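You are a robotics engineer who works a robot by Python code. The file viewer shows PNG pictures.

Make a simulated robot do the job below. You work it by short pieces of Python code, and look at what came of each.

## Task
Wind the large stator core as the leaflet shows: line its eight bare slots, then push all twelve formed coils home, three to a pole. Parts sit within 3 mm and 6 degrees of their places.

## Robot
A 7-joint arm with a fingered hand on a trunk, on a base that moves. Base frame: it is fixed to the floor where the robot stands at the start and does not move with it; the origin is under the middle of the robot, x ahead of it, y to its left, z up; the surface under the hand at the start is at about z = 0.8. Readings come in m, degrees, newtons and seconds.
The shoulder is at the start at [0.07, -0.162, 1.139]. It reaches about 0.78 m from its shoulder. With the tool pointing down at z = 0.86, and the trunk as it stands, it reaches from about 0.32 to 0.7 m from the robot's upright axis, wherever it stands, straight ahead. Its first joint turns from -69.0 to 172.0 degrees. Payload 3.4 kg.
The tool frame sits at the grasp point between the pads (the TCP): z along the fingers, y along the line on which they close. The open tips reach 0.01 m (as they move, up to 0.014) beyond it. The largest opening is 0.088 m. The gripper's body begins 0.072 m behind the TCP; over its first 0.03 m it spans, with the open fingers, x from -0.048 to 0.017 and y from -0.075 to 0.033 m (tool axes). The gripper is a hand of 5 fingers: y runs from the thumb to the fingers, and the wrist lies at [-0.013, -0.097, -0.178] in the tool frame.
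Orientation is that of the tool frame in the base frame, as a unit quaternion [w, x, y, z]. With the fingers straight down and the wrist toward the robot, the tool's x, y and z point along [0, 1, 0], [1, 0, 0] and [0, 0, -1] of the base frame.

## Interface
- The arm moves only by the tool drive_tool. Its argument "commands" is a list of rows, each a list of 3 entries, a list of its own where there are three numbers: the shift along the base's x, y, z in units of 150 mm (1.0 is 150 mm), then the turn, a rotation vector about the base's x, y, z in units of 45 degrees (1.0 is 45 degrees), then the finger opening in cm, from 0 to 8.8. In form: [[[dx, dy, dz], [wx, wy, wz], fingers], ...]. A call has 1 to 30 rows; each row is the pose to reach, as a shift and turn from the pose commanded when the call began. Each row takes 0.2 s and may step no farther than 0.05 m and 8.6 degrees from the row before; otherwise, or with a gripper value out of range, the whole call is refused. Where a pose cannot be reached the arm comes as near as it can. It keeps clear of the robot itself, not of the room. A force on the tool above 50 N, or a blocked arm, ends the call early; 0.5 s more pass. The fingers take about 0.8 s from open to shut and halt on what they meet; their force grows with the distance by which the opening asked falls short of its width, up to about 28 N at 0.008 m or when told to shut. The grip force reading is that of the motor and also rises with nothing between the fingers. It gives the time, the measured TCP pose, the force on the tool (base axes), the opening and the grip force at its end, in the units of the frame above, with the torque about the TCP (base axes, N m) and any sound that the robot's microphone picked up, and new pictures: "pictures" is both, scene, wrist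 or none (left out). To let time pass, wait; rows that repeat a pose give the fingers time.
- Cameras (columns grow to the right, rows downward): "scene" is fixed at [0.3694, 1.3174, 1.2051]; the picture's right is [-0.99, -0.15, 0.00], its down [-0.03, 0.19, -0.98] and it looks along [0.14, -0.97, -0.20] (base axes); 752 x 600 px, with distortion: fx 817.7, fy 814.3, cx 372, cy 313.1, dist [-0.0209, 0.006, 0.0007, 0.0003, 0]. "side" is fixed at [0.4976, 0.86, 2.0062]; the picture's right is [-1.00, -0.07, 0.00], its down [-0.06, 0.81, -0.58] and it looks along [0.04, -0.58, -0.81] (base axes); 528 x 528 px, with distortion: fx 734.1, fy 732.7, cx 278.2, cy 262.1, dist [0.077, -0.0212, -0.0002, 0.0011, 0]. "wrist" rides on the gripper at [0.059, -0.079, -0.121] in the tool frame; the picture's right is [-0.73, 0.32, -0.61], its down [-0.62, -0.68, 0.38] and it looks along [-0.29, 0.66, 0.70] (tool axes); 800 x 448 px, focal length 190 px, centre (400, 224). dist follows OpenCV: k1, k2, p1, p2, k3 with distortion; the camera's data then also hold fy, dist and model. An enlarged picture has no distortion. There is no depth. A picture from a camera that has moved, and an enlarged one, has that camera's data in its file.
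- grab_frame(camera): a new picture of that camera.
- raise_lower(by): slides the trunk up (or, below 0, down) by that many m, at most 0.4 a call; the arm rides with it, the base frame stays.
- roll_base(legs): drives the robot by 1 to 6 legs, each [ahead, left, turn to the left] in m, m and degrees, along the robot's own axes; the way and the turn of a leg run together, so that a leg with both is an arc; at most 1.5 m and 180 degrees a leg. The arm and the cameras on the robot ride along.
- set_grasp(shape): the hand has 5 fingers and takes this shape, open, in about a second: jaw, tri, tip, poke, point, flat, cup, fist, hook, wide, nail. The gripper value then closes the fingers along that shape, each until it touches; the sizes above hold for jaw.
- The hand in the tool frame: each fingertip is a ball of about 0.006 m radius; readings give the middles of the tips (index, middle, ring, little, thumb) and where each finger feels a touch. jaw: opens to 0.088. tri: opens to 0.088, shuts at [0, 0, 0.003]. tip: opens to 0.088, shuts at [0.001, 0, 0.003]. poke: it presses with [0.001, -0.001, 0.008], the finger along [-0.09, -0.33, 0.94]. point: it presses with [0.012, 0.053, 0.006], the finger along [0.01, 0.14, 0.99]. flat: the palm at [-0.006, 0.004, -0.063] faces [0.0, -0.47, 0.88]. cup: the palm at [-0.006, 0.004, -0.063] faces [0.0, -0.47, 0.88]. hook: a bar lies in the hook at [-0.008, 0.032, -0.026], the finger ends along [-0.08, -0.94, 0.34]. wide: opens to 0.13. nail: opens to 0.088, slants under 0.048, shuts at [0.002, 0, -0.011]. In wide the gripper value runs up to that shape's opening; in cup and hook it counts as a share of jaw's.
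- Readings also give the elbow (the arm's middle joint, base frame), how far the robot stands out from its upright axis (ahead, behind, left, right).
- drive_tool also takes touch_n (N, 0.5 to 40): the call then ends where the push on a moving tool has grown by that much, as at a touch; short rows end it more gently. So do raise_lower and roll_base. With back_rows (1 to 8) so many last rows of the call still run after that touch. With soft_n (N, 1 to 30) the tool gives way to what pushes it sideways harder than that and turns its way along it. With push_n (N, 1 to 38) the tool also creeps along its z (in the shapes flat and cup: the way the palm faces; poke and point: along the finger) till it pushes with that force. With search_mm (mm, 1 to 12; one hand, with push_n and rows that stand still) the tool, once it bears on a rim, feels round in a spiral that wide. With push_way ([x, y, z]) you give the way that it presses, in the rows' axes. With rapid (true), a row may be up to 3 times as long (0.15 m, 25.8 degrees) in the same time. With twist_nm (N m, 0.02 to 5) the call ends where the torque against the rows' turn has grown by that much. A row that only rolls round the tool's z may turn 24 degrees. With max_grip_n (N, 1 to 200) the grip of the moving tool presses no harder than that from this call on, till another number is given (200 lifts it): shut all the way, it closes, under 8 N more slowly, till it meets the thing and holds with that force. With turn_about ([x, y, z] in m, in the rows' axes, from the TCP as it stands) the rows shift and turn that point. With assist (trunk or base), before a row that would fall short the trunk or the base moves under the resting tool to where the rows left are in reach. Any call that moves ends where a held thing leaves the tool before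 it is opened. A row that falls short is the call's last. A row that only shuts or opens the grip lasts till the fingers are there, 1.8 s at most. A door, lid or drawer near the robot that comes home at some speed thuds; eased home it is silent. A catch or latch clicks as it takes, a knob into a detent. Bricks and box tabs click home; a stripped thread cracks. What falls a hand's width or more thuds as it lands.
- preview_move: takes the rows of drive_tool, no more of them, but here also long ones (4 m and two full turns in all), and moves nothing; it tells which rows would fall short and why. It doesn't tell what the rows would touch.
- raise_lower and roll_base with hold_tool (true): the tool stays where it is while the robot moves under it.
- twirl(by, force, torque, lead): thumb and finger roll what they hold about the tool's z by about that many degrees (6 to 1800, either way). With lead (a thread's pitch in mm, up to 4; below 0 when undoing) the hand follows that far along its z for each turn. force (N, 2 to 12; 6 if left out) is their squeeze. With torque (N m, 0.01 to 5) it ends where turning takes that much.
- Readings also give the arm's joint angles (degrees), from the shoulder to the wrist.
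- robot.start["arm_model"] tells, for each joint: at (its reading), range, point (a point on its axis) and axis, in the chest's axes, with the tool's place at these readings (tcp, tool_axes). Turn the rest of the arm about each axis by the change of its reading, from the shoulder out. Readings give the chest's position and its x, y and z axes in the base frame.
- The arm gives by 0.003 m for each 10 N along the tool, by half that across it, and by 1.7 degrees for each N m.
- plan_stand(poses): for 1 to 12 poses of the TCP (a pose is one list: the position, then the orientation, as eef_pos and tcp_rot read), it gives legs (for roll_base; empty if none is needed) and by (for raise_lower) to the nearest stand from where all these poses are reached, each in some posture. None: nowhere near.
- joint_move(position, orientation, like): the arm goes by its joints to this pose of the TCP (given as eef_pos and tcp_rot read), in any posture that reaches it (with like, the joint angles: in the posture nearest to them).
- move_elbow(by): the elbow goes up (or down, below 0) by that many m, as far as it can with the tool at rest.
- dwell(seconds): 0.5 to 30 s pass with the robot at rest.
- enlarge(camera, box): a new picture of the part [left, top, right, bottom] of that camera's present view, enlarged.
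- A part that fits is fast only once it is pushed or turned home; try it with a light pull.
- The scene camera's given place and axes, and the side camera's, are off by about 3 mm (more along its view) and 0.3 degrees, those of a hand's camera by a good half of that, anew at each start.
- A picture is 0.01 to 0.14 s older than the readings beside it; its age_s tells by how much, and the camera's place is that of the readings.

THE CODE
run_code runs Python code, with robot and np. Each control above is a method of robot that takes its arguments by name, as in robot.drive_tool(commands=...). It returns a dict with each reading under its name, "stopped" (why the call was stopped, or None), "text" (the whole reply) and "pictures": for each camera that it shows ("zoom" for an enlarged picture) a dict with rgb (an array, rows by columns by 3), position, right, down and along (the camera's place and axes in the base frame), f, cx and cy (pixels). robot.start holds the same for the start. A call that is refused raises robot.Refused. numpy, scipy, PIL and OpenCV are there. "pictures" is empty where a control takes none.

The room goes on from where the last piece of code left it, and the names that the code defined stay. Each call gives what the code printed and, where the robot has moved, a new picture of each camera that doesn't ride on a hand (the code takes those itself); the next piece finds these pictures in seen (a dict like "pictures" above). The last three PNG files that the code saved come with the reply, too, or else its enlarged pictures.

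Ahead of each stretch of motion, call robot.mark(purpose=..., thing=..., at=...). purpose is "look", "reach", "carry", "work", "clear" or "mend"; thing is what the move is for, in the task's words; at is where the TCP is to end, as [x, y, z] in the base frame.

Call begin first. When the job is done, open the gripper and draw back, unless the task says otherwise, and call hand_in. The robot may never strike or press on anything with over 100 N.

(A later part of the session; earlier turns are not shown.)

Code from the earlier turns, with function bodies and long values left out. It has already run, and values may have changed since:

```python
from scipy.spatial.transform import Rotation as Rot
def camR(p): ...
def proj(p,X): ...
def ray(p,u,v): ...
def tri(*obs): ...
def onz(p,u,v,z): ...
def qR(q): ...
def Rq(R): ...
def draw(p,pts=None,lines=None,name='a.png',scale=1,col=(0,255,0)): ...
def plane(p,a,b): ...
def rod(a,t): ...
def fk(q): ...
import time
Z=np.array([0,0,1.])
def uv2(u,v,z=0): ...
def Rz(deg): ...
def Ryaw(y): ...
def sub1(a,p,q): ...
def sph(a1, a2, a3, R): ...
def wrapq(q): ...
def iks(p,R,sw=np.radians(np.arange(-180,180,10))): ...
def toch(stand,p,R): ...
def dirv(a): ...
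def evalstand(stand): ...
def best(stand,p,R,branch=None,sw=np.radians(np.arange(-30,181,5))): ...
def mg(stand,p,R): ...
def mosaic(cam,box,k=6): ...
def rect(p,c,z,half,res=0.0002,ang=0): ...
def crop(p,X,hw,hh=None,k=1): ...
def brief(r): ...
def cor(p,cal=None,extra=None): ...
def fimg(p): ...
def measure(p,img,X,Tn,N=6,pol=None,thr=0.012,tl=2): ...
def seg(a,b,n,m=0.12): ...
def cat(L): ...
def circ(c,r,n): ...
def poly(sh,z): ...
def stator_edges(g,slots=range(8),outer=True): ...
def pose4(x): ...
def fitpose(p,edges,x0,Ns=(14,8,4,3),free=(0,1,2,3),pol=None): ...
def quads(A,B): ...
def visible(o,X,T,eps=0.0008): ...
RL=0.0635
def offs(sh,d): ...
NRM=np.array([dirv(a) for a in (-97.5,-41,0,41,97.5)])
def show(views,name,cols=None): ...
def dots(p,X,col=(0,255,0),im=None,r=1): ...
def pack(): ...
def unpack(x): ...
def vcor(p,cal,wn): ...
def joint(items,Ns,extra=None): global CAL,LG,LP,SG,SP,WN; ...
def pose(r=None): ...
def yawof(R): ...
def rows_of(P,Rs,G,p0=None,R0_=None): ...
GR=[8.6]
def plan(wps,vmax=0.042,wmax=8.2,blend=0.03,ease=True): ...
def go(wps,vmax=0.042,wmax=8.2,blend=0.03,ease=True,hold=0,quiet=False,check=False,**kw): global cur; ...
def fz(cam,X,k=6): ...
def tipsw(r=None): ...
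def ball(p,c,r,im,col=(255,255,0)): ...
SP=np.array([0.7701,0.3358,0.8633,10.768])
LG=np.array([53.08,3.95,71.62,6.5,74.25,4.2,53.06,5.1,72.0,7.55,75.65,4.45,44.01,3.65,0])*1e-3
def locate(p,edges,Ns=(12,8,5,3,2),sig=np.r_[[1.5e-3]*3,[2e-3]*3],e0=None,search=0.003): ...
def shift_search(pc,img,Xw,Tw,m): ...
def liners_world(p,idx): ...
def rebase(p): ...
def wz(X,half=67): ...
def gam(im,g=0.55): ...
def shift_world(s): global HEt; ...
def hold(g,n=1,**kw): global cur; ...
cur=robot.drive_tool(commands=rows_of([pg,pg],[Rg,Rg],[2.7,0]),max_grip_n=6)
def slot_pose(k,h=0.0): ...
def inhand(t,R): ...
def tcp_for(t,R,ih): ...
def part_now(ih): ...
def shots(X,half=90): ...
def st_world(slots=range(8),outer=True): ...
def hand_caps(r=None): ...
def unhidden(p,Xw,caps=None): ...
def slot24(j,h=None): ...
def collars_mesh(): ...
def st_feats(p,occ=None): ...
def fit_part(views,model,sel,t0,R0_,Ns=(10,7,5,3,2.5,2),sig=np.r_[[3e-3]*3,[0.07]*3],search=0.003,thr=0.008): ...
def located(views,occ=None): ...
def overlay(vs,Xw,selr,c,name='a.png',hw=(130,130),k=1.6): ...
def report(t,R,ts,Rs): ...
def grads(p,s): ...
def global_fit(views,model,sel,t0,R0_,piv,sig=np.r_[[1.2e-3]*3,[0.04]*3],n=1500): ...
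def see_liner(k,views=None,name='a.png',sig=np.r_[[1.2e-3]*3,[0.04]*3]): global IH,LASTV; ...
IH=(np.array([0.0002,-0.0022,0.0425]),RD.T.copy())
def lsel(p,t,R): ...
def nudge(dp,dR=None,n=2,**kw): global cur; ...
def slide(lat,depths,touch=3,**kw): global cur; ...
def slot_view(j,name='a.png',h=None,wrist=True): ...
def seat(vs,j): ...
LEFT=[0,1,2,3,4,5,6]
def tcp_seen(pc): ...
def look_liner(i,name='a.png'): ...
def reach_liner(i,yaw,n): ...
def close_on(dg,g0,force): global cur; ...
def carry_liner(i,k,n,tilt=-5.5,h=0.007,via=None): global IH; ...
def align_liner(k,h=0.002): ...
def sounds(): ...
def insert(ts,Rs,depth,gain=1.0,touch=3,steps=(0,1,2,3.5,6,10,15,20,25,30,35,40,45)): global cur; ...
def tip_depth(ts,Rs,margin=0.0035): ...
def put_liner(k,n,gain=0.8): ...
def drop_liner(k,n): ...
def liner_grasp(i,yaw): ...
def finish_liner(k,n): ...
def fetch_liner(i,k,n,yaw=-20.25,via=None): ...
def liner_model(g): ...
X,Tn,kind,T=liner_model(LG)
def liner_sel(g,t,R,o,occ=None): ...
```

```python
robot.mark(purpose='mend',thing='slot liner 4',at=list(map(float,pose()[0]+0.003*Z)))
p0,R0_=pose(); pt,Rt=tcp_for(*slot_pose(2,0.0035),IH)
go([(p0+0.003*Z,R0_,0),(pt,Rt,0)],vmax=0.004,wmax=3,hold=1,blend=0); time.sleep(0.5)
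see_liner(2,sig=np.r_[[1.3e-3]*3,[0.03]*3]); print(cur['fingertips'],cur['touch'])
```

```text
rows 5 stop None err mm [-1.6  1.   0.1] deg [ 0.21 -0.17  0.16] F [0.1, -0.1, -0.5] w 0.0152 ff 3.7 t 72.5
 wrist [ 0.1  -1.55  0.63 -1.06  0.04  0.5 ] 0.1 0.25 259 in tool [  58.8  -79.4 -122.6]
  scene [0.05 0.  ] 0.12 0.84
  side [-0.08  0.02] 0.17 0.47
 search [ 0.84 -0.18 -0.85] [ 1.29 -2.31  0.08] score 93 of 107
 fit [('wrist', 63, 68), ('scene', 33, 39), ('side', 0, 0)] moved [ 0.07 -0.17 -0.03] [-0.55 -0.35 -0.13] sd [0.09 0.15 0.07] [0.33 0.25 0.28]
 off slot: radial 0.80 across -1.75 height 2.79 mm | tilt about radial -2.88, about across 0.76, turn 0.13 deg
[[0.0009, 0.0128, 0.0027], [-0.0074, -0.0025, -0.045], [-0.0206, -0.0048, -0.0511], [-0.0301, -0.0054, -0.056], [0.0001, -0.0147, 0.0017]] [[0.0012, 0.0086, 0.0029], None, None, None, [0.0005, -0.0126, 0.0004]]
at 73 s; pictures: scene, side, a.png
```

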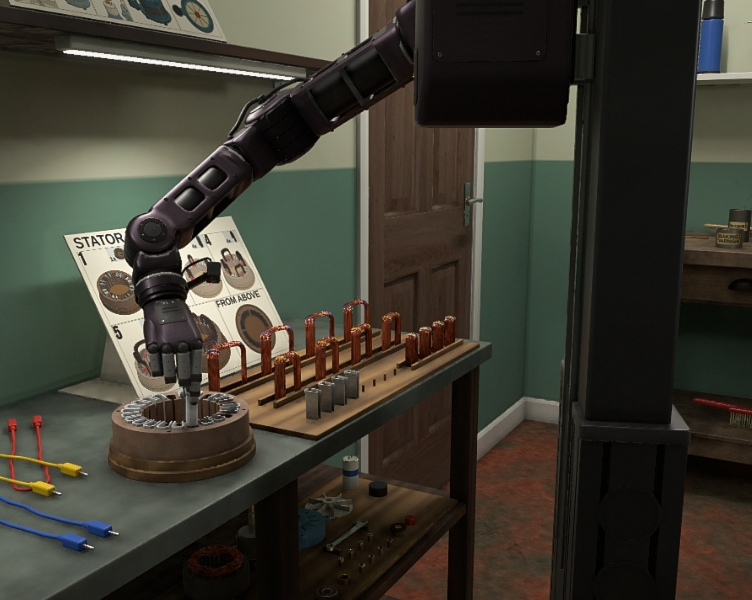

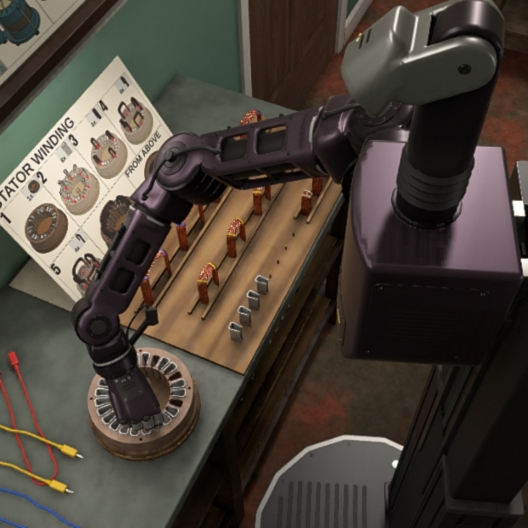

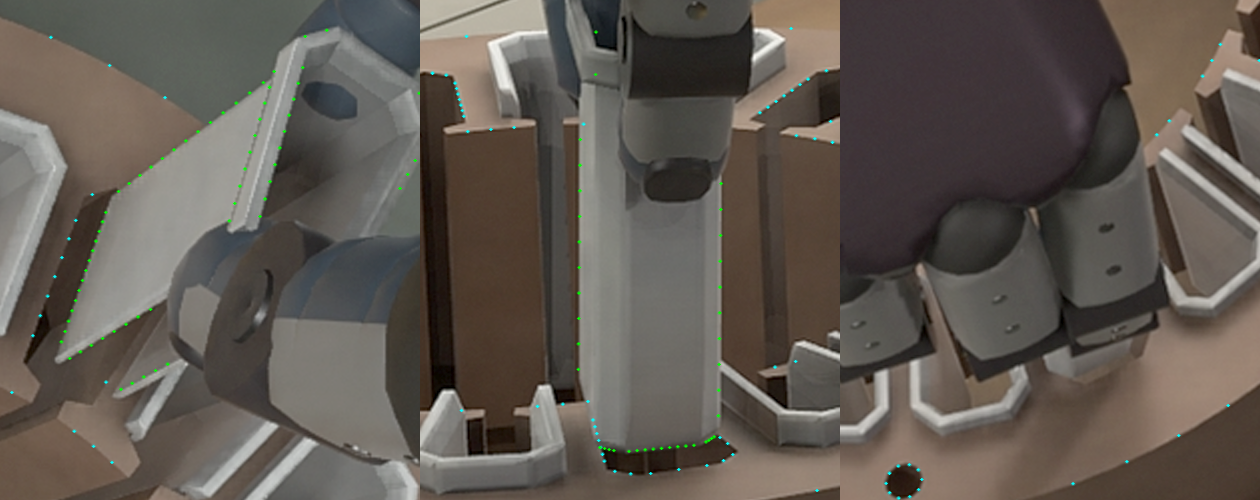

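```python
def slot_pose(k,h=0.0):
    a=SP[3]+22.5+45*k; return SP[:3]+(RL+0.00012)*dirv(a)+h*Z,Rz(a)
def trim(ts,Rs,rot=1.0,n=2):
    global cur
    t,R=part_now(IH); w=Rot.from_matrix(Rs@R.T).as_rotvec()*rot; pt,Rt=tcp_for(ts,Rot.from_rotvec(w).as_matrix()@R,IH)
    cur=robot.drive_tool(commands=rows_of([pt]*n,[Rt]*n,[GR[0]]*n)); print('trim err',((pose()[0]-pt)*1e3).round(1),'F',cur['wrist_force'],'w',cur['gripper_width'],'t',cur['time_s']); time.sleep(0.5)
trim(*slot_pose(2,0.0015)); d,w=see_liner(2,sig=np.r_[[0.9e-3]*3,[0.015]*3])
```

```text
trim err [ 0.6  0.8 -2.1] F [0.4, 0.1, 0.5] w 0.0152 t 73.1
 wrist [-0.2  -1.81 -1.37 -0.75  0.11  0.23] 0.09 0.26 261 in tool [  59.8  -80.6 -123.9]
  scene [0.06 0.01] 0.11 0.85
  side [-0.09  0.02] 0.15 0.46
 search [ 0.27 -1.86  1.36] [0.4  0.26 0.1 ] score 63 of 74
 fit [('wrist', 66, 72), ('scene', 31, 36), ('side', 0, 0)] moved [ 0.1  -0.04  0.12] [-0.48 -0.52 -0.23] sd [0.09 0.15 0.07] [0.29 0.21 0.27]
 off slot: radial -1.16 across -0.28 height 0.86 mm | tilt about radial -0.28, about across 0.25, turn -0.15 deg
at 73 s; pictures: scene, side, a.png
```

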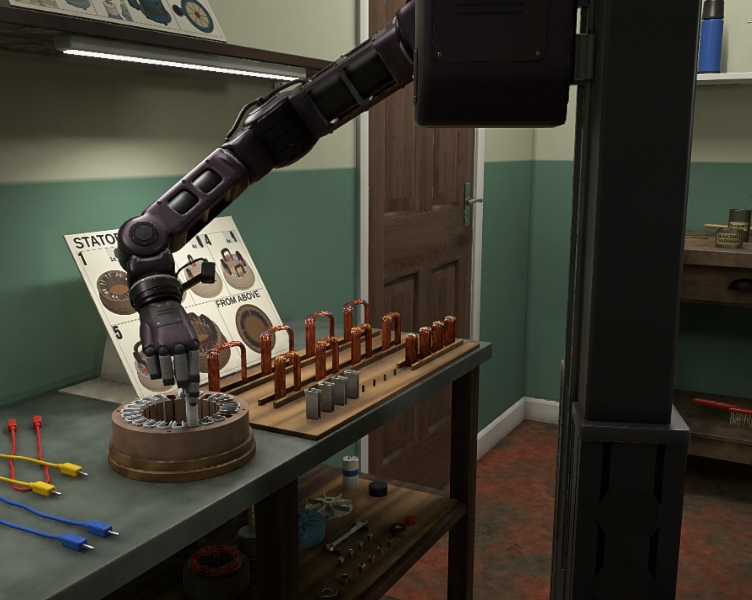

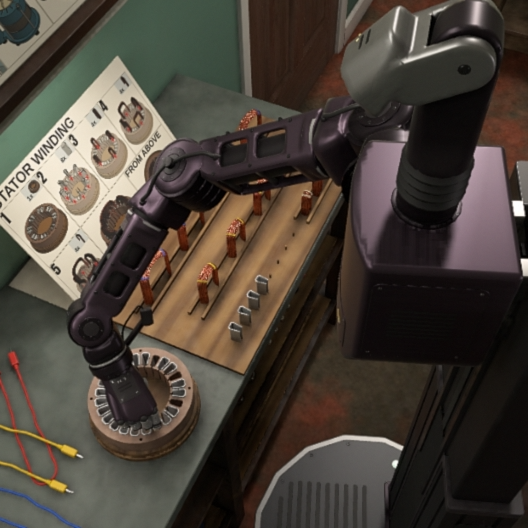

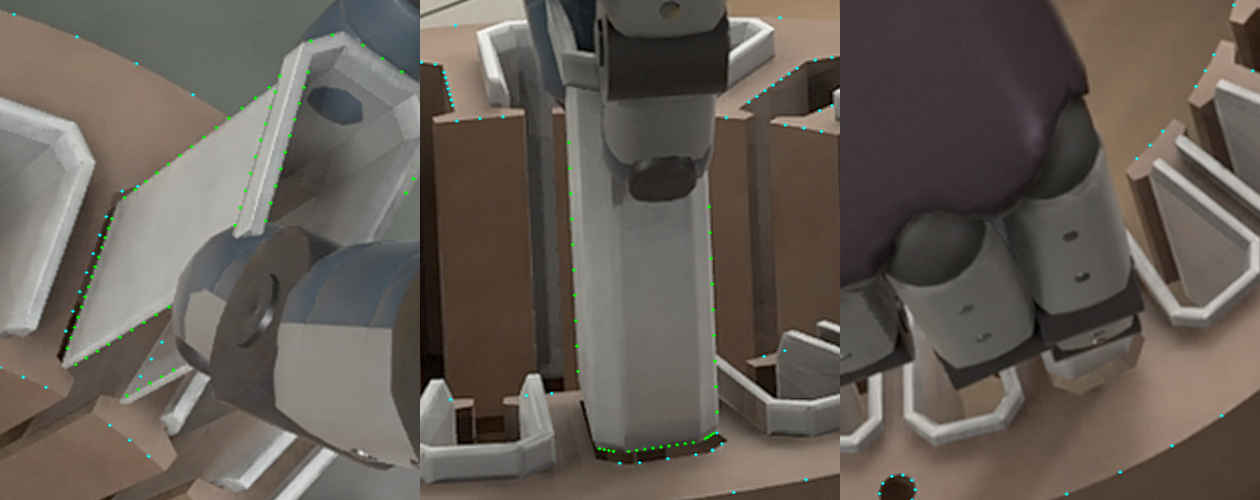

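```python
trim(*slot_pose(2,0.001),rot=0); d,w=see_liner(2,sig=np.r_[[0.9e-3]*3,[0.008]*3])
```

```text
trim err [0.2 0.5 2.7] F [-0.4, 1.1, 0.6] w 0.0152 t 73.5
 wrist [-1.72 -1.65  0.59 -0.76  0.51 -0.09] 0.11 0.23 263 in tool [  60.2  -79.9 -121.6]
  scene [-0.02  0.03] 0.13 0.84
  side [-0.09  0.02] 0.18 0.47
 search [-0.78  0.08 -2.17] [0.29 0.43 0.08] score 92 of 109
 fit [('wrist', 64, 72), ('scene', 28, 36), ('side', 0, 0)] moved [ 0.07 -0.06 -0.17] [-0.21 -0.35  0.02] sd [0.09 0.15 0.08] [0.32 0.24 0.28]
 off slot: radial 0.99 across 0.33 height 1.33 mm | tilt about radial -0.23, about across 0.24, turn -0.05 deg
at 74 s; pictures: scene, side, a.png
```

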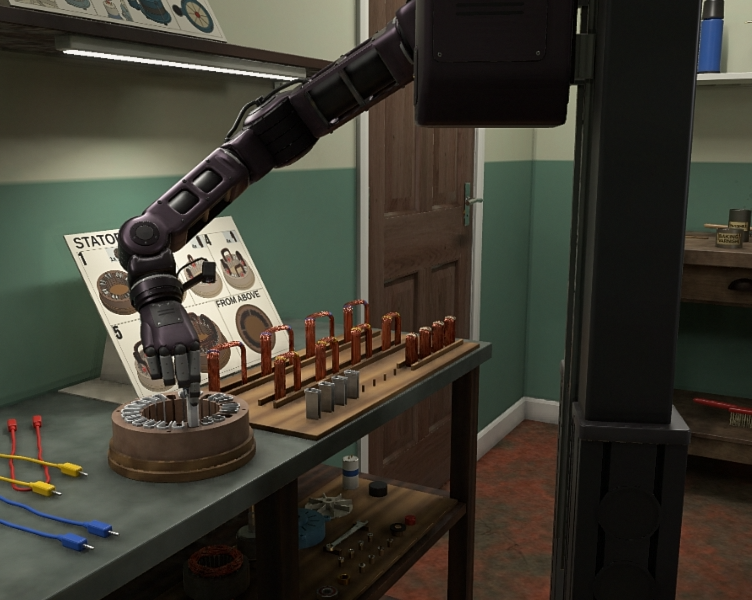

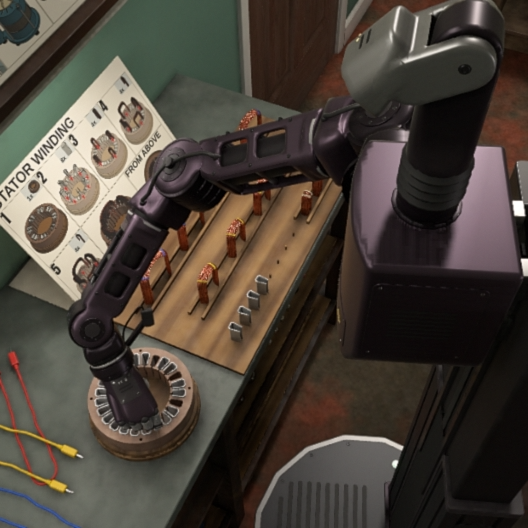

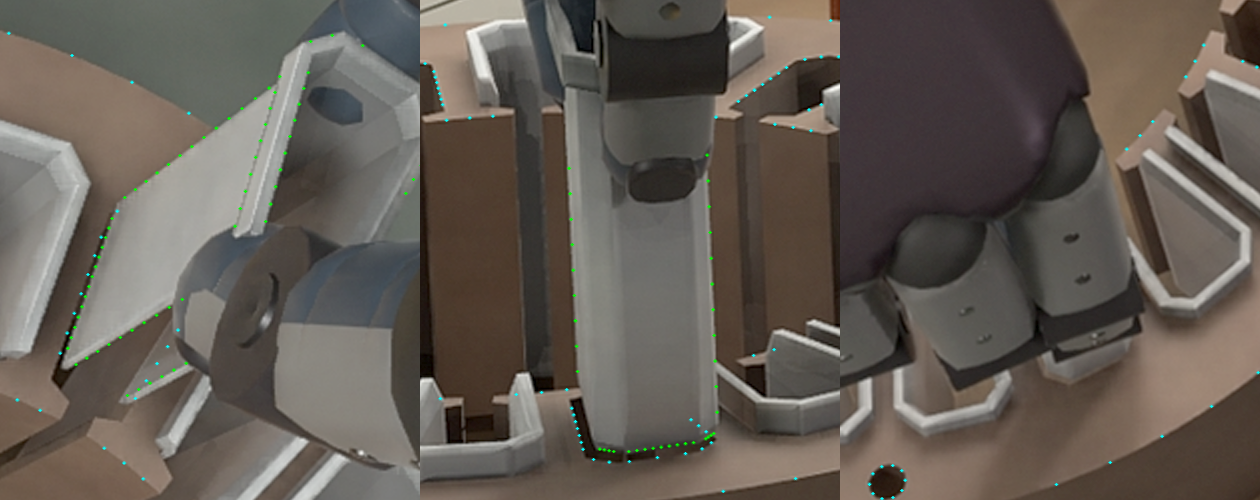

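```python
cur=robot.dwell(seconds=1.0); print(cur['eef_pos'],cur['time_s']); d,w=see_liner(2,sig=np.r_[[0.9e-3]*3,[0.008]*3])
```

```text
[0.7359, 0.3924, 0.9034] 74.5
 wrist [-1.71 -1.65  0.66 -0.76  0.6   0.34] 0.09 0.25 257 in tool [  60.2  -79.9 -121.5]
  scene [0.01 0.07] 0.12 0.85
  side [-0.08  0.02] 0.18 0.47
 search [ 0.24 -0.32 -0.03] [ 0.25  0.31 -0.09] score 93 of 109
 fit [('wrist', 66, 72), ('scene', 29, 37), ('side', 0, 0)] moved [-0.01  0.15  0.01] [-0.32 -0.41  0.15] sd [0.09 0.15 0.08] [0.3  0.22 0.28]
 off slot: radial 1.08 across 0.16 height 1.40 mm | tilt about radial -0.30, about across 0.24, turn -0.00 deg
at 75 s; pictures: scene, side, a.png
```

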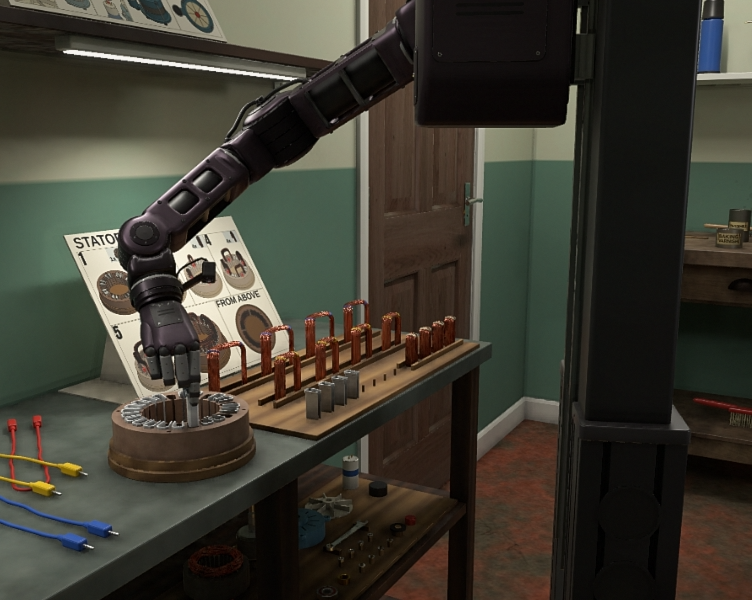

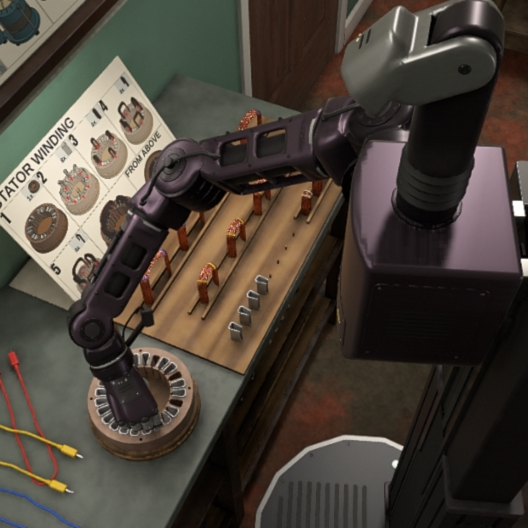

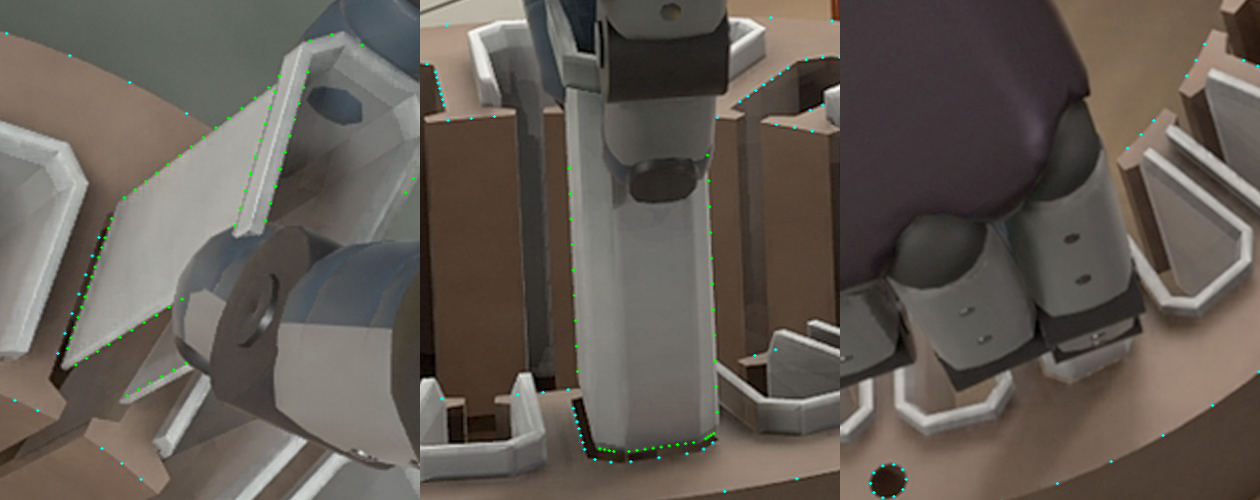

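```python
def trim(ts,Rs,rot=1.0,n=2,hold=2):
    global cur
    t,R=part_now(IH); w=Rot.from_matrix(Rs@R.T).as_rotvec()*rot; PP=[tcp_for(t+(ts-t)*f,Rot.from_rotvec(w*f).as_matrix()@R,IH) for f in list(np.arange(1,n+1)/n)+[1]*hold]
    cur=robot.drive_tool(commands=rows_of([a for a,b in PP],[b for a,b in PP],[GR[0]]*len(PP))); print('trim err',((pose()[0]-PP[-1][0])*1e3).round(1),'F',cur['wrist_force'],'w',cur['gripper_width'],'t',cur['time_s'],cur['joint angles']); time.sleep(0.5)
print(cur['joint angles'])
trim(*slot_pose(2,0.001),rot=0); d,w=see_liner(2,sig=np.r_[[0.9e-3]*3,[0.008]*3])
```

```text
[62.2, 15.4, -107.4, 63.1, 119.7, -55.1, -89.9]
trim err [-0.9 -0.1 -0.6] F [-0.1, -0.9, -0.1] w 0.0152 t 75.4 [62.1, 15.4, -107.3, 62.8, 119.7, -55.3, -90.2]
 wrist [-0.98 -1.08  0.02 -0.53  0.39  0.51] 0.07 0.23 250 in tool [  59.5  -80.5 -122.2]
  scene [ 0.05 -0.  ] 0.11 0.84
  side [-0.08  0.02] 0.17 0.47
 search [ 1.19 -0.26  0.5 ] [ 0.2   0.16 -0.21] score 92 of 109
 fit [('wrist', 65, 70), ('scene', 31, 37), ('side', 0, 0)] moved [-0.03  0.08  0.04] [-0.27 -0.24  0.11] sd [0.09 0.15 0.07] [0.3  0.22 0.27]
 off slot: radial -0.17 across -0.03 height 0.94 mm | tilt about radial -0.33, about across 0.34, turn -0.11 deg
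at 75 s; pictures: scene, side, a.png
```

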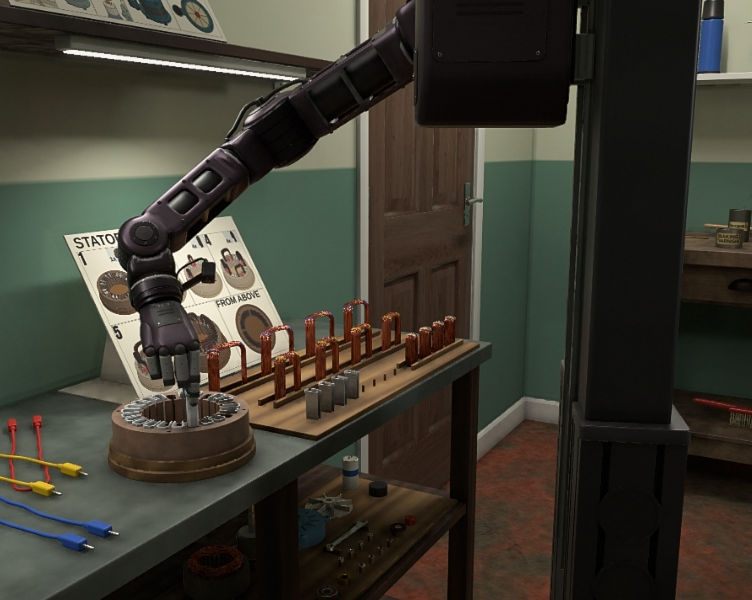

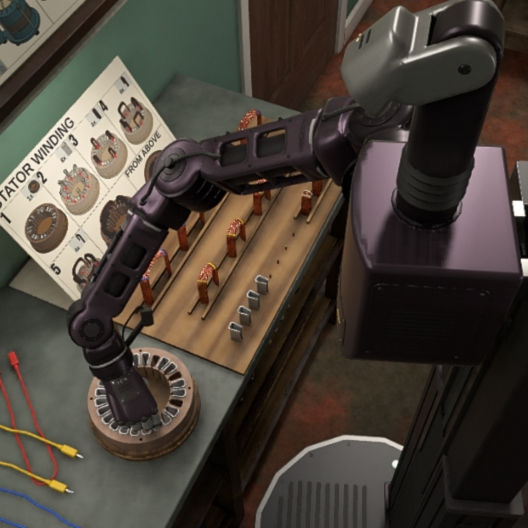

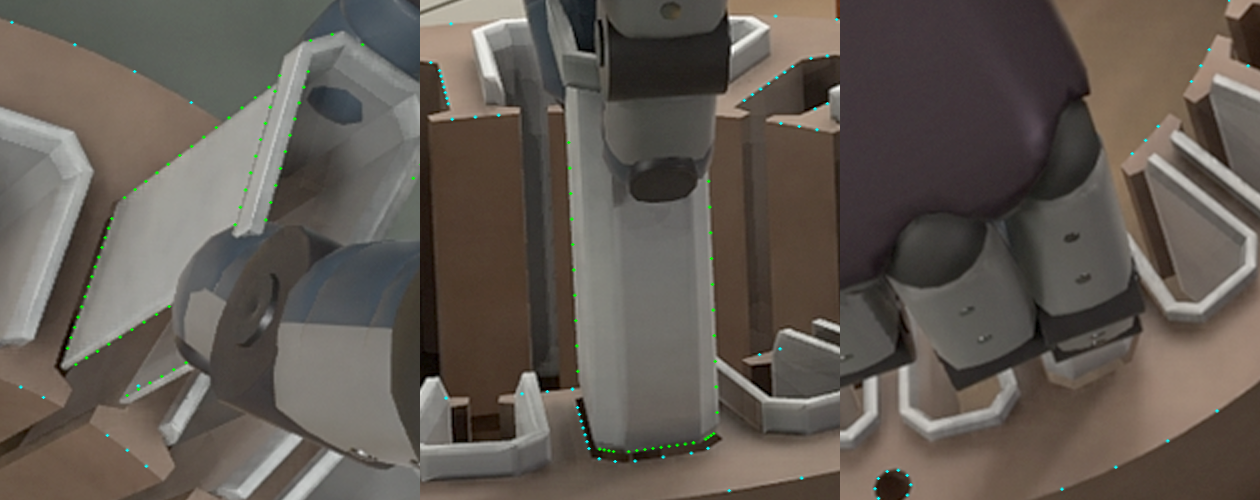

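```python
def put_liner(k,n):
    ts,Rs=slot_pose(k); dep=min(tip_depth(ts,Rs,0.004),0.032)
    robot.mark(purpose='work',thing='slot liner %d into its slot'%n,at=list(map(float,tcp_for(ts-dep*Z,Rs,IH)[0])))
    t,R=part_now(IH); h=t[2]-ts[2]; lat=(ts-t)*[1,1,0]
    slide(lat,[0.3*h,h,h+0.0012,h+0.0024],touch=2.5); time.sleep(0.3)
    d,w=see_liner(k,sig=np.r_[[1.0e-3]*3,[0.015]*3])
    if d[2]>-0.0013: return False
    rest=dep+d[2]; slide(np.zeros(3),[x for x in (0.002,0.005,0.01,0.015,0.02,0.025) if x<rest-0.001]+[rest],touch=3); time.sleep(0.3)
    d,w=see_liner(k,sig=np.r_[[1.5e-3]*3,[0.02]*3]); return d[2]<-0.015
if put_liner(2,4): drop_liner(2,4)
```

```text
slide read [ 0.8 -1.2 -3.6] F [1.3, -1.3, 0.1] | None w 0.0152 t 76.5 []
 wrist [-0.84 -2.33  1.14 -0.67 -0.01 -0.04] 0.09 0.26 258 in tool [  59.8  -78.8 -122. ]
  scene [0.06 0.02] 0.11 0.82
  side [-0.09  0.02] 0.17 0.47
 search [-0.95  0.66  0.21] [ 0.62  0.24 -0.01] score 61 of 72
 fit [('wrist', 54, 58), ('scene', 18, 19), ('side', 0, 0)] moved [0.01 0.24 0.8 ] [ 0.88 -0.02  0.15] sd [0.1  0.33 0.45] [0.69 0.25 0.32]
 off slot: radial 0.02 across 0.18 height -1.65 mm | tilt about radial -0.93, about across -0.93, turn 0.03 deg
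slide read [ -2.1   0.7 -25.6] F [1.1, -0.1, 0.1] | None w 0.0151 t 78.1 []
 wrist [ 0.62 -0.98 -0.46 -0.69  0.04  0.15] 0.09 0.22 247 in tool [  58.4  -80.3 -123.5]
  scene [-0.03  0.02] 0.14 0.81
  side [-0.05  0.08] 0.11 0.38
 search [2.25 0.22 0.5 ] [ 0.88 -0.75  0.67] score 25 of 33
 fit [('wrist', 27, 31), ('scene', 1, 1), ('side', 0, 0)] moved [ 0.36 -0.97  1.73] [ 0.57 -0.26  0.98] sd [0.56 1.39 0.31] [1.75 0.89 1.06]
 off slot: radial -0.07 across -0.96 height -24.99 mm | tilt about radial -2.55, about across -1.60, turn 1.69 deg
w 0.0309 ff 0.1 F [-0.8, 0.1, 0.4] None t 79.5
 wrist [ 0.55 -0.84 -0.37 -0.96  0.06  0.68] 0.19 0.22 260 in tool [  58.3  -80.4 -123.3]
  scene [0.01 0.08] 0.15 0.76
  side [-0.08  0.01] 0.16 0.41
 search [ 0.08 -0.18 -0.07] [ 0.1  -0.07 -0.02] score 29 of 32
 fit [('wrist', 15, 21), ('scene', 9, 11), ('side', 0, 0)] moved [-0.13  0.04 -0.13] [ 0.02 -0.    0.02] sd [0.15 0.19 0.18] [0.17 0.17 0.17]
slot 7 top off (radial,across,up) mm [-0.1   0.12 -0.2 ]
at 79 s; pictures: scene, side, a.png, b.png
```

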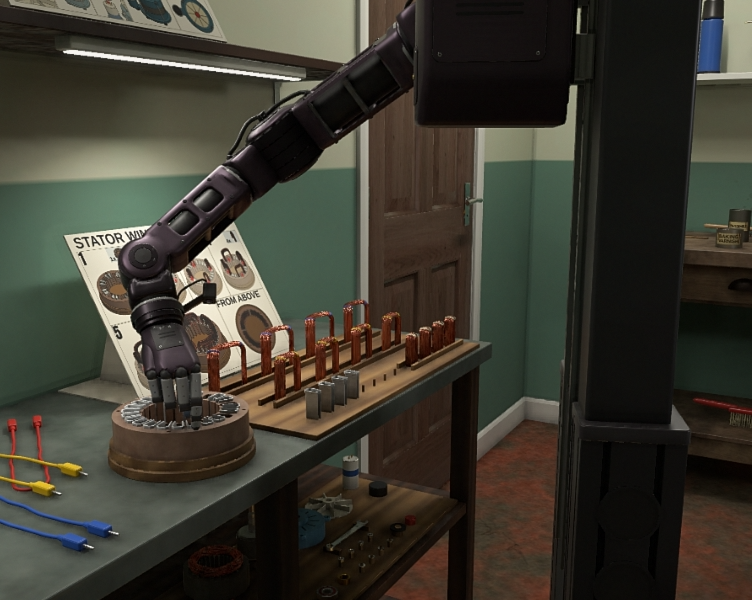

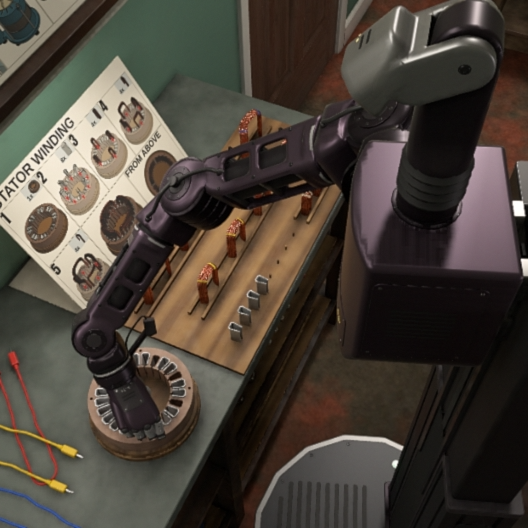

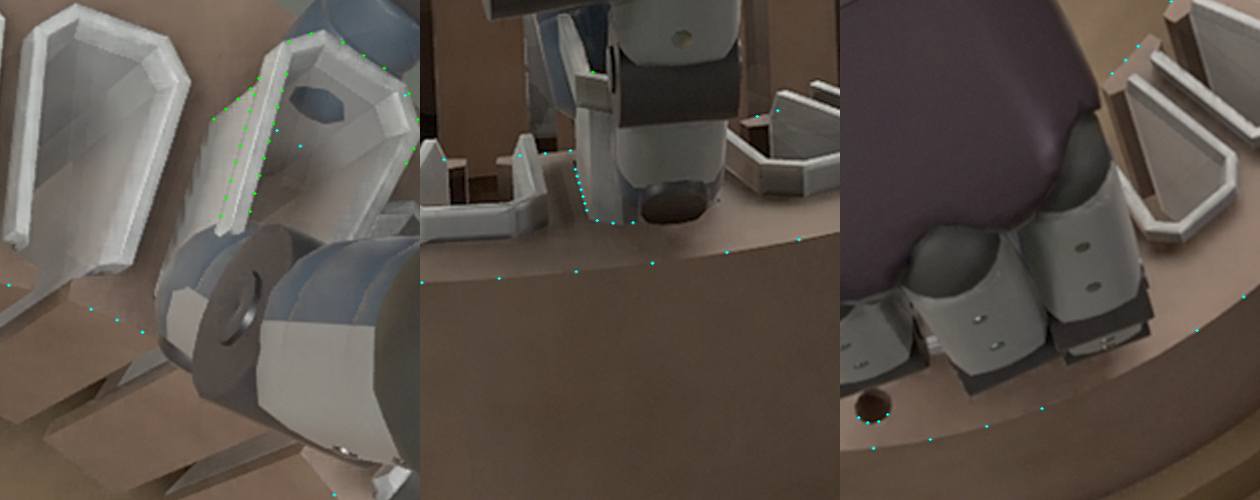

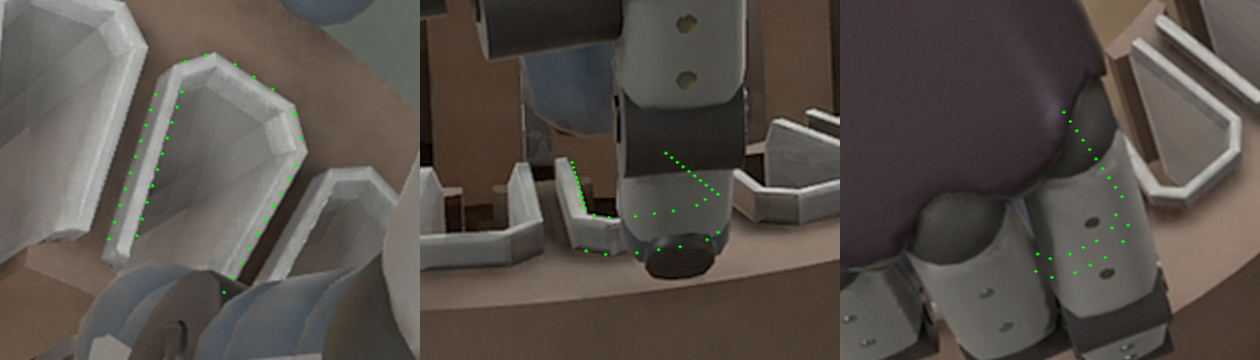

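```python
def align_liner(k,h=0.0015):
    t,R=part_now(IH); ts,Rs=slot_pose(k,h); pt,Rt=tcp_for(ts,Rs,IH); dz=t[2]-ts[2]
    w=[(pt+min(0.5*dz,0.004)*Z,Rt,0),(pt,Rt,0)] if dz>0.002 else [(pt,Rt,0)]
    go(w,vmax=0.006,wmax=1.5,hold=3,blend=0); time.sleep(0.5)
    return see_liner(k,sig=np.r_[[0.9e-3]*3,[0.012]*3])
def finish_liner(k,n):
    d,w=align_liner(k)
    for it in range(2):
        if np.hypot(d[0],d[1])<0.45e-3 and abs(w[2])<1.3: break
        if np.hypot(d[0],d[1])>2.5e-3 or abs(w).max()>3.5: print('CHECK'); return False
        trim(*slot_pose(k,0.001),rot=1.0 if abs(w).max()>1.2 else 0); d,w=see_liner(k,sig=np.r_[[0.9e-3]*3,[0.008]*3])
    if np.hypot(d[0],d[1])>0.6e-3: print('CHECK'); return False
    if put_liner(k,n): drop_liner(k,n); return True
    print('NOT IN'); return False
def reach_liner(i,yaw,n,via=None):
    pg,Rg=liner_grasp(i,yaw); p0,R0_=pose(); zt=0.905
    robot.mark(purpose='reach',thing='slot liner %d'%n,at=list(map(float,pg)))
    w=[(np.r_[p0[:2],zt],R0_,3.2)]+([(np.r_[(p0[:2]+pg[:2])/2,zt],Ryaw(via),3.3)] if via is not None else [])
    go(w+[(np.r_[pg[:2],zt-0.005],Rg,3.4),(pg+0.012*Z,Rg,3.3),(pg,Rg,3.1)],blend=0.022,check=True,hold=2); time.sleep(0.6)
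    ps,Rs=look_liner(i); print('to go (tool axes)',(Rg.T@(pg-ps)*1e3).round(2)); return pg-ps
fetch_liner(3,3,5,via=74)
```

```text
rows 23 stop None err mm [5.8 0.6 0.1] deg [0.35 0.1  0.14] F [-0.1, 0.3, -0.7] w 0.031 ff 0.0 t 84.8
 wrist [ 0.45  0.88 -0.2   1.06 -0.85  1.15] 0.43 0.79 seen-read [-1.  -0.7  0.1]
to go (tool axes) [-1.51 -4.59  0.22]
CHECK reach
at 85 s; pictures: scene, side, a.png
```

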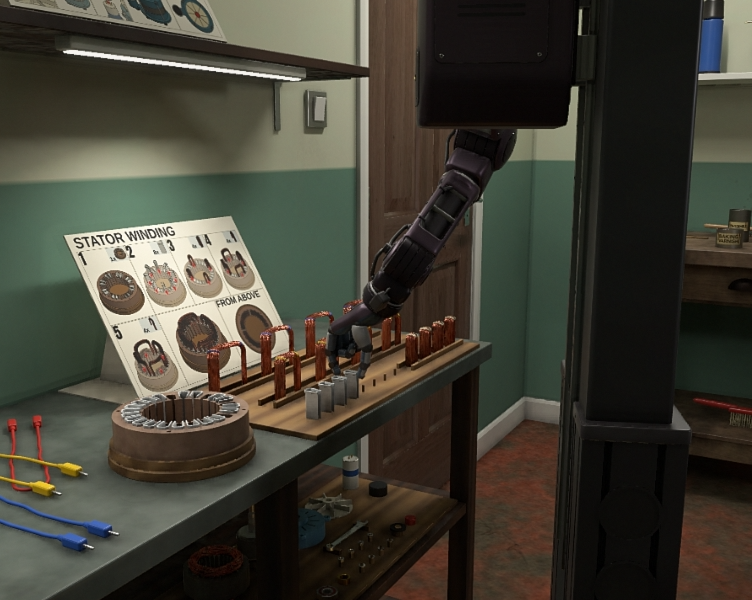

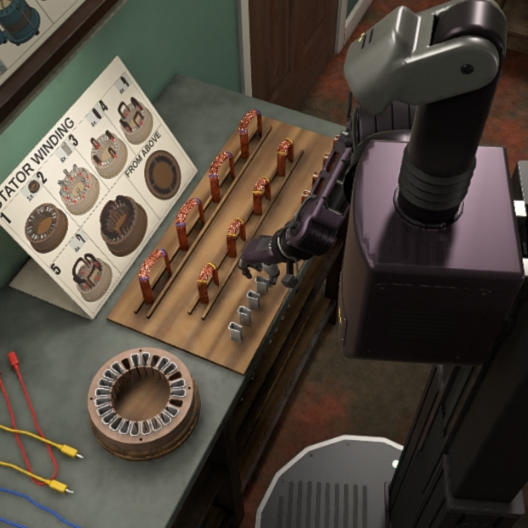

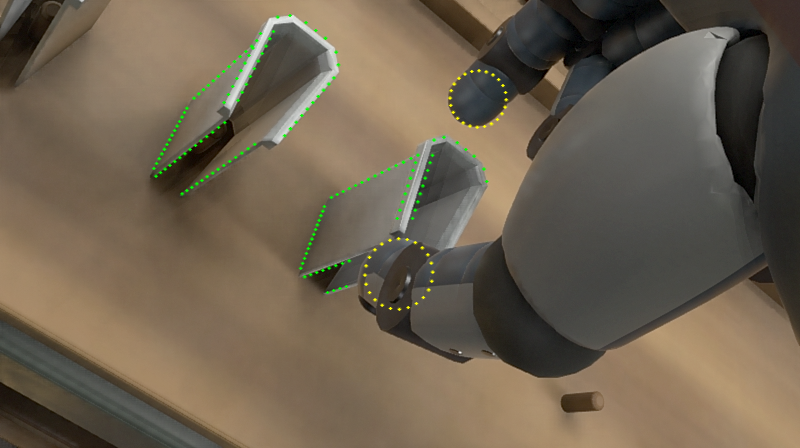

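```python
print(cur['text'])
pg,Rg=liner_grasp(3,-20.25); ps,Rs=look_liner(3); GR[0]=3.1
d_=pg-ps; cur=robot.drive_tool(commands=[[list(map(float,d_*f/0.15)),[0,0,0],3.1] for f in (0.5,1,1)]); print(cur['eef_pos'],pg,cur['joint angles']); time.sleep(0.5)
ps,Rs=look_liner(3); dg=pg-ps; print('to go',(Rg.T@dg*1e3).round(2))
```

```text
time_s: 84.8
eef_pos: [0.5942, 0.0813, 0.8525]
tcp_rot: [-0.003, 0.82, 0.573, 0.001]
wrist_force: [-0.1, 0.3, -0.7]
mean force: [-0.15, -0.15, -0.46]
wrist_torque: [-0.01, 0.03, 0.01]
gripper_width: 0.031
finger_force: 0.0
shape: tip
fingertips: [[-0.0007, 0.0205, 0.0025], [-0.0077, -0.0026, -0.039], [-0.0212, -0.0066, -0.0457], [-0.0311, -0.0072, -0.0513], [-0.0002, -0.022, 0.0023]]
joint angles: [-11.9, 63.5, -55.6, 110.3, -22.4, -53.0, 108.8]
elbow: [0.3912, -0.0488, 1.2166]
joints allow a turn about the tool's z of: [40.0, -310.0]
trunk travel left (down, up): [-0.863, 0.077]
robot x, y, heading: [0.3416, 0.3802, 0.1]
stands out: [0.298, 0.261, 0.261, 0.504]
chest position: [0.3363, 0.3763, 1.3761]
chest axes: [[1.0, 0.002, 0.0004], [-0.002, 1.0, 0.0021], [-0.0004, -0.0021, 1.0]]
 wrist [ 0.45  0.88 -0.21  1.06 -0.85  1.17] 0.42 0.79 seen-read [-1.  -0.7  0.1]
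[0.5865, 0.0808, 0.8524] [0.5884 0.0807 0.8524] [-13.0, 63.8, -55.6, 110.9, -23.6, -53.4, 109.8]
 wrist [ 0.11 -0.53 -1.51  0.27 -0.81  0.4 ] 0.5 0.71 seen-read [-0.3  0.7  1.4]
to go [0.03 2.37 1.39]
at 86 s; pictures: scene, side, a.png
```

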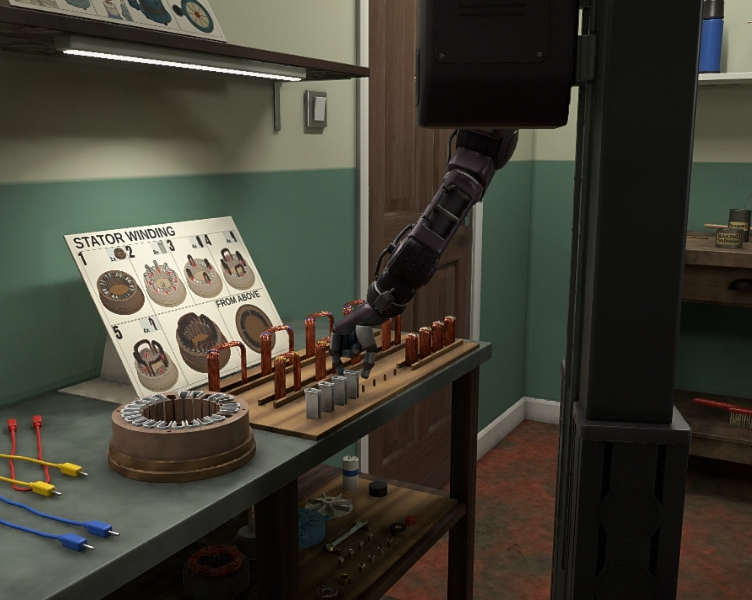

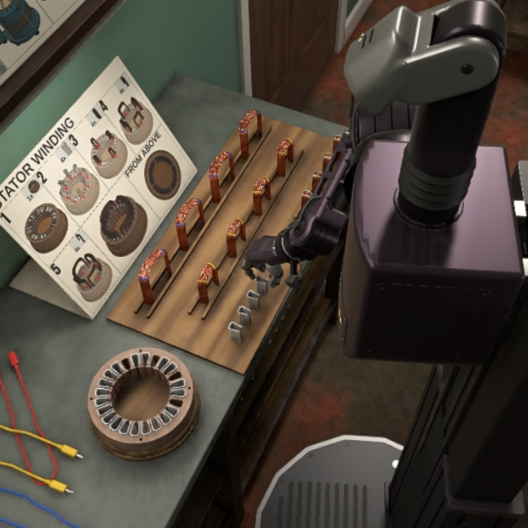

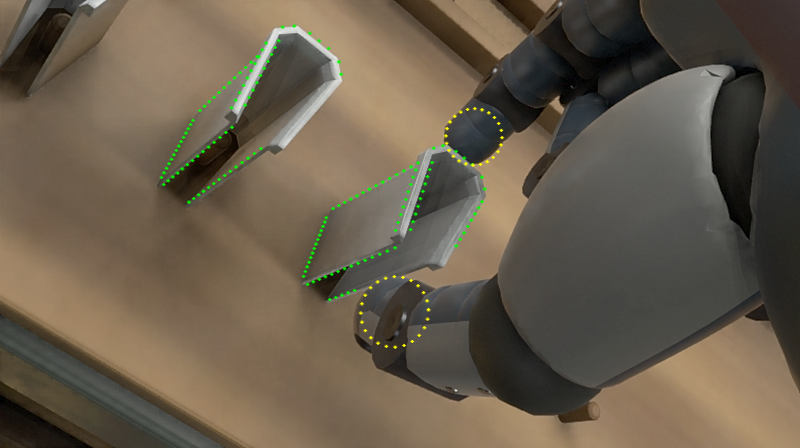

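```python
_dt=robot.drive_tool
CMD=[pose()[0].copy(),pose()[1].copy()]; TR=[]
def drive(commands,**kw):
    r=_dt(commands=commands,**kw); a=commands[-1]
    if r['stopped']: CMD[0]=np.array(r['eef_pos'])-(TR[-1][2]-TR[-1][1] if TR else 0); CMD[1]=qR(r['tcp_rot'])
    else: CMD[0]=CMD[0]+0.15*np.array(a[0]); CMD[1]=Rot.from_rotvec(np.array(a[1])*np.pi/4).as_matrix()@CMD[1]
    TR.append([r['time_s'],CMD[0].copy(),np.array(r['eef_pos']),len(commands),None,r['joint angles']]); return r
robot.drive_tool=drive
_loc=locate
def locate(p,edges,**kw):
    e,md,fr=_loc(p,edges,**kw)
    if p['cam']=='wrist' and TR and np.allclose(p['state'][0],pose()[0]): TR[-1][4]=tcp_seen(cor(p,extra=e))[0]
    return e,md,fr
def trace(n=8):
    for t_,c,m,k,v,q in TR[-n:]: print(t_,k,'read-cmd',((m-c)*1e3).round(1),'seen-cmd',None if v is None else ((v-c)*1e3).round(1),q)
close_on(dg,2.7,3.5)
if 0.0145<cur['gripper_width']<0.025: carry_liner(3,3,5,tilt=-4,h=0.006,via=74); trace()
```

```text
grip w 0.0178 ff 3.0 F [-0.5, 0.0, -0.4] [[0.0001, 0.0139, 0.004], [-0.0002, -0.0184, 0.0021]] [[-0.0004, 0.0097, 0.0012], None, None, None, [0.0001, -0.0127, 0.0016]]
Traceback (most recent call last):
  File "code57", line 18, in <module>
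    if 0.0145<cur['gripper_width']<0.025: carry_liner(3,3,5,tilt=-4,h=0.006,via=74); trace()
                                          ~~~~~~~~~~~^^^^^^^^^^^^^^^^^^^^^^^^^^^^^^
  File "code41", line 16, in carry_liner
    go(w+[(np.r_[ph[:2],up],Rh,0),(ph,Rh,0)],vmax=0.038,blend=0.018,check=True,hold=1); time.sleep(0.6)
    ~~^^^^^^^^^^^^^^^^^^^^^^^^^^^^^^^^^^^^^^^^^^^^^^^^^^^^^^^^^^^^^^^^^^^^^^^^^^^^^^^^
  File "code23", line 29, in go
    if not tx.startswith('every row'): raise RuntimeError(tx)
                                       ^^^^^^^^^^^^^^^^^^^^^^
RuntimeError: would fall short: row 25, 26, 27, 28 (row 25: the arm would meet the robot's body; short by 0.005 m and 166.0 degrees; another posture of the arm reaches the last pose; with assist the robot looks for a place from which the rows are in reach)
fingertips at the last pose, as now bent (base frame): [[0.692, 0.352, 0.905], [0.706, 0.356, 0.951], [0.711, 0.369, 0.958], [0.714, 0.379, 0.964], [0.722, 0.345, 0.909]]
at 87 s; pictures: scene, side
```

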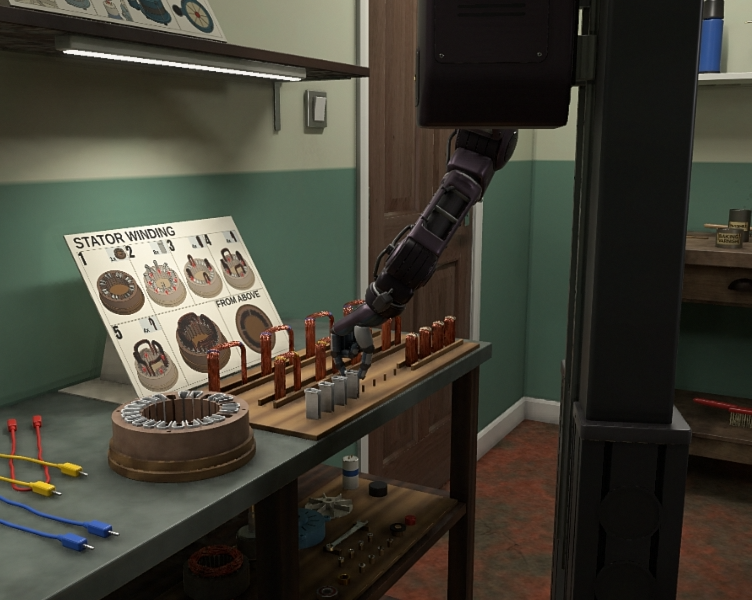

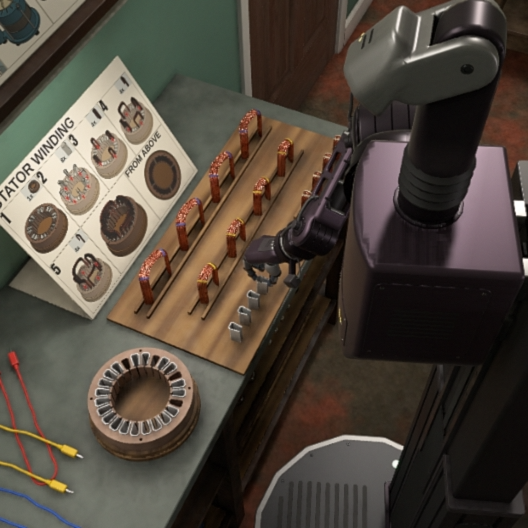

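```python
def rows_of(P,Rs,G,p0=None,R0_=None):
    if p0 is None: p0,R0_=pose()
    out=[]; prev=np.zeros(3)
    for p,R,g in zip(P,Rs,G):
        w=Rot.from_matrix(R@R0_.T).as_rotvec(); a=np.linalg.norm(w)
        if a>1:
            w2=w*(a-2*np.pi)/a
            if np.linalg.norm(w2-prev)<np.linalg.norm(w-prev): w=w2
        prev=w; out.append([list(map(float,(p-p0)/0.15)),list(map(float,w/(np.pi/4))),float(g)])
    return out
LEFT.append(3)
carry_liner(3,3,5,tilt=-4,h=0.006,via=74); trace()
```

```text
rows 28 stop None err mm [-0.1  0.4 -0.1] deg [ 0.18 -0.01 -0.51] F [1.0, -1.3, 0.8] w 0.0146 ff 3.3 t 93.1
 wrist [ 0.34 -1.46  0.47 -0.94  0.21 -0.38] 0.1 0.31 253 in tool [  58.6  -79.5 -122.8]
  scene [0.   0.02] 0.09 0.68
  side [-0.   0.1] 0.07 0.41
 search [-1.81 -1.23  1.43] [-0.9  -0.71  2.06] score 111 of 158
 fit [('wrist', 55, 69), ('scene', 58, 81), ('side', 0, 0)] moved [-0.13  0.08  0.09] [ 0.06  0.44 -0.07] sd [0.09 0.07 0.04] [0.12 0.23 0.33]
 off slot: radial 1.31 across 1.53 height 7.43 mm | tilt about radial 0.58, about across 0.41, turn 1.49 deg
86.7 2 read-cmd [ 0.7 -1.   1.5] seen-cmd None [-12.7, 63.6, -55.5, 110.3, -23.3, -52.9, 109.5]
93.1 28 read-cmd [ 0.5 -0.6  1.4] seen-cmd [-1.1 -0.9  1.7] [67.9, 15.7, -115.5, 73.6, 111.0, -66.4, -118.3]
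at 93 s; pictures: scene, side, a.png
```

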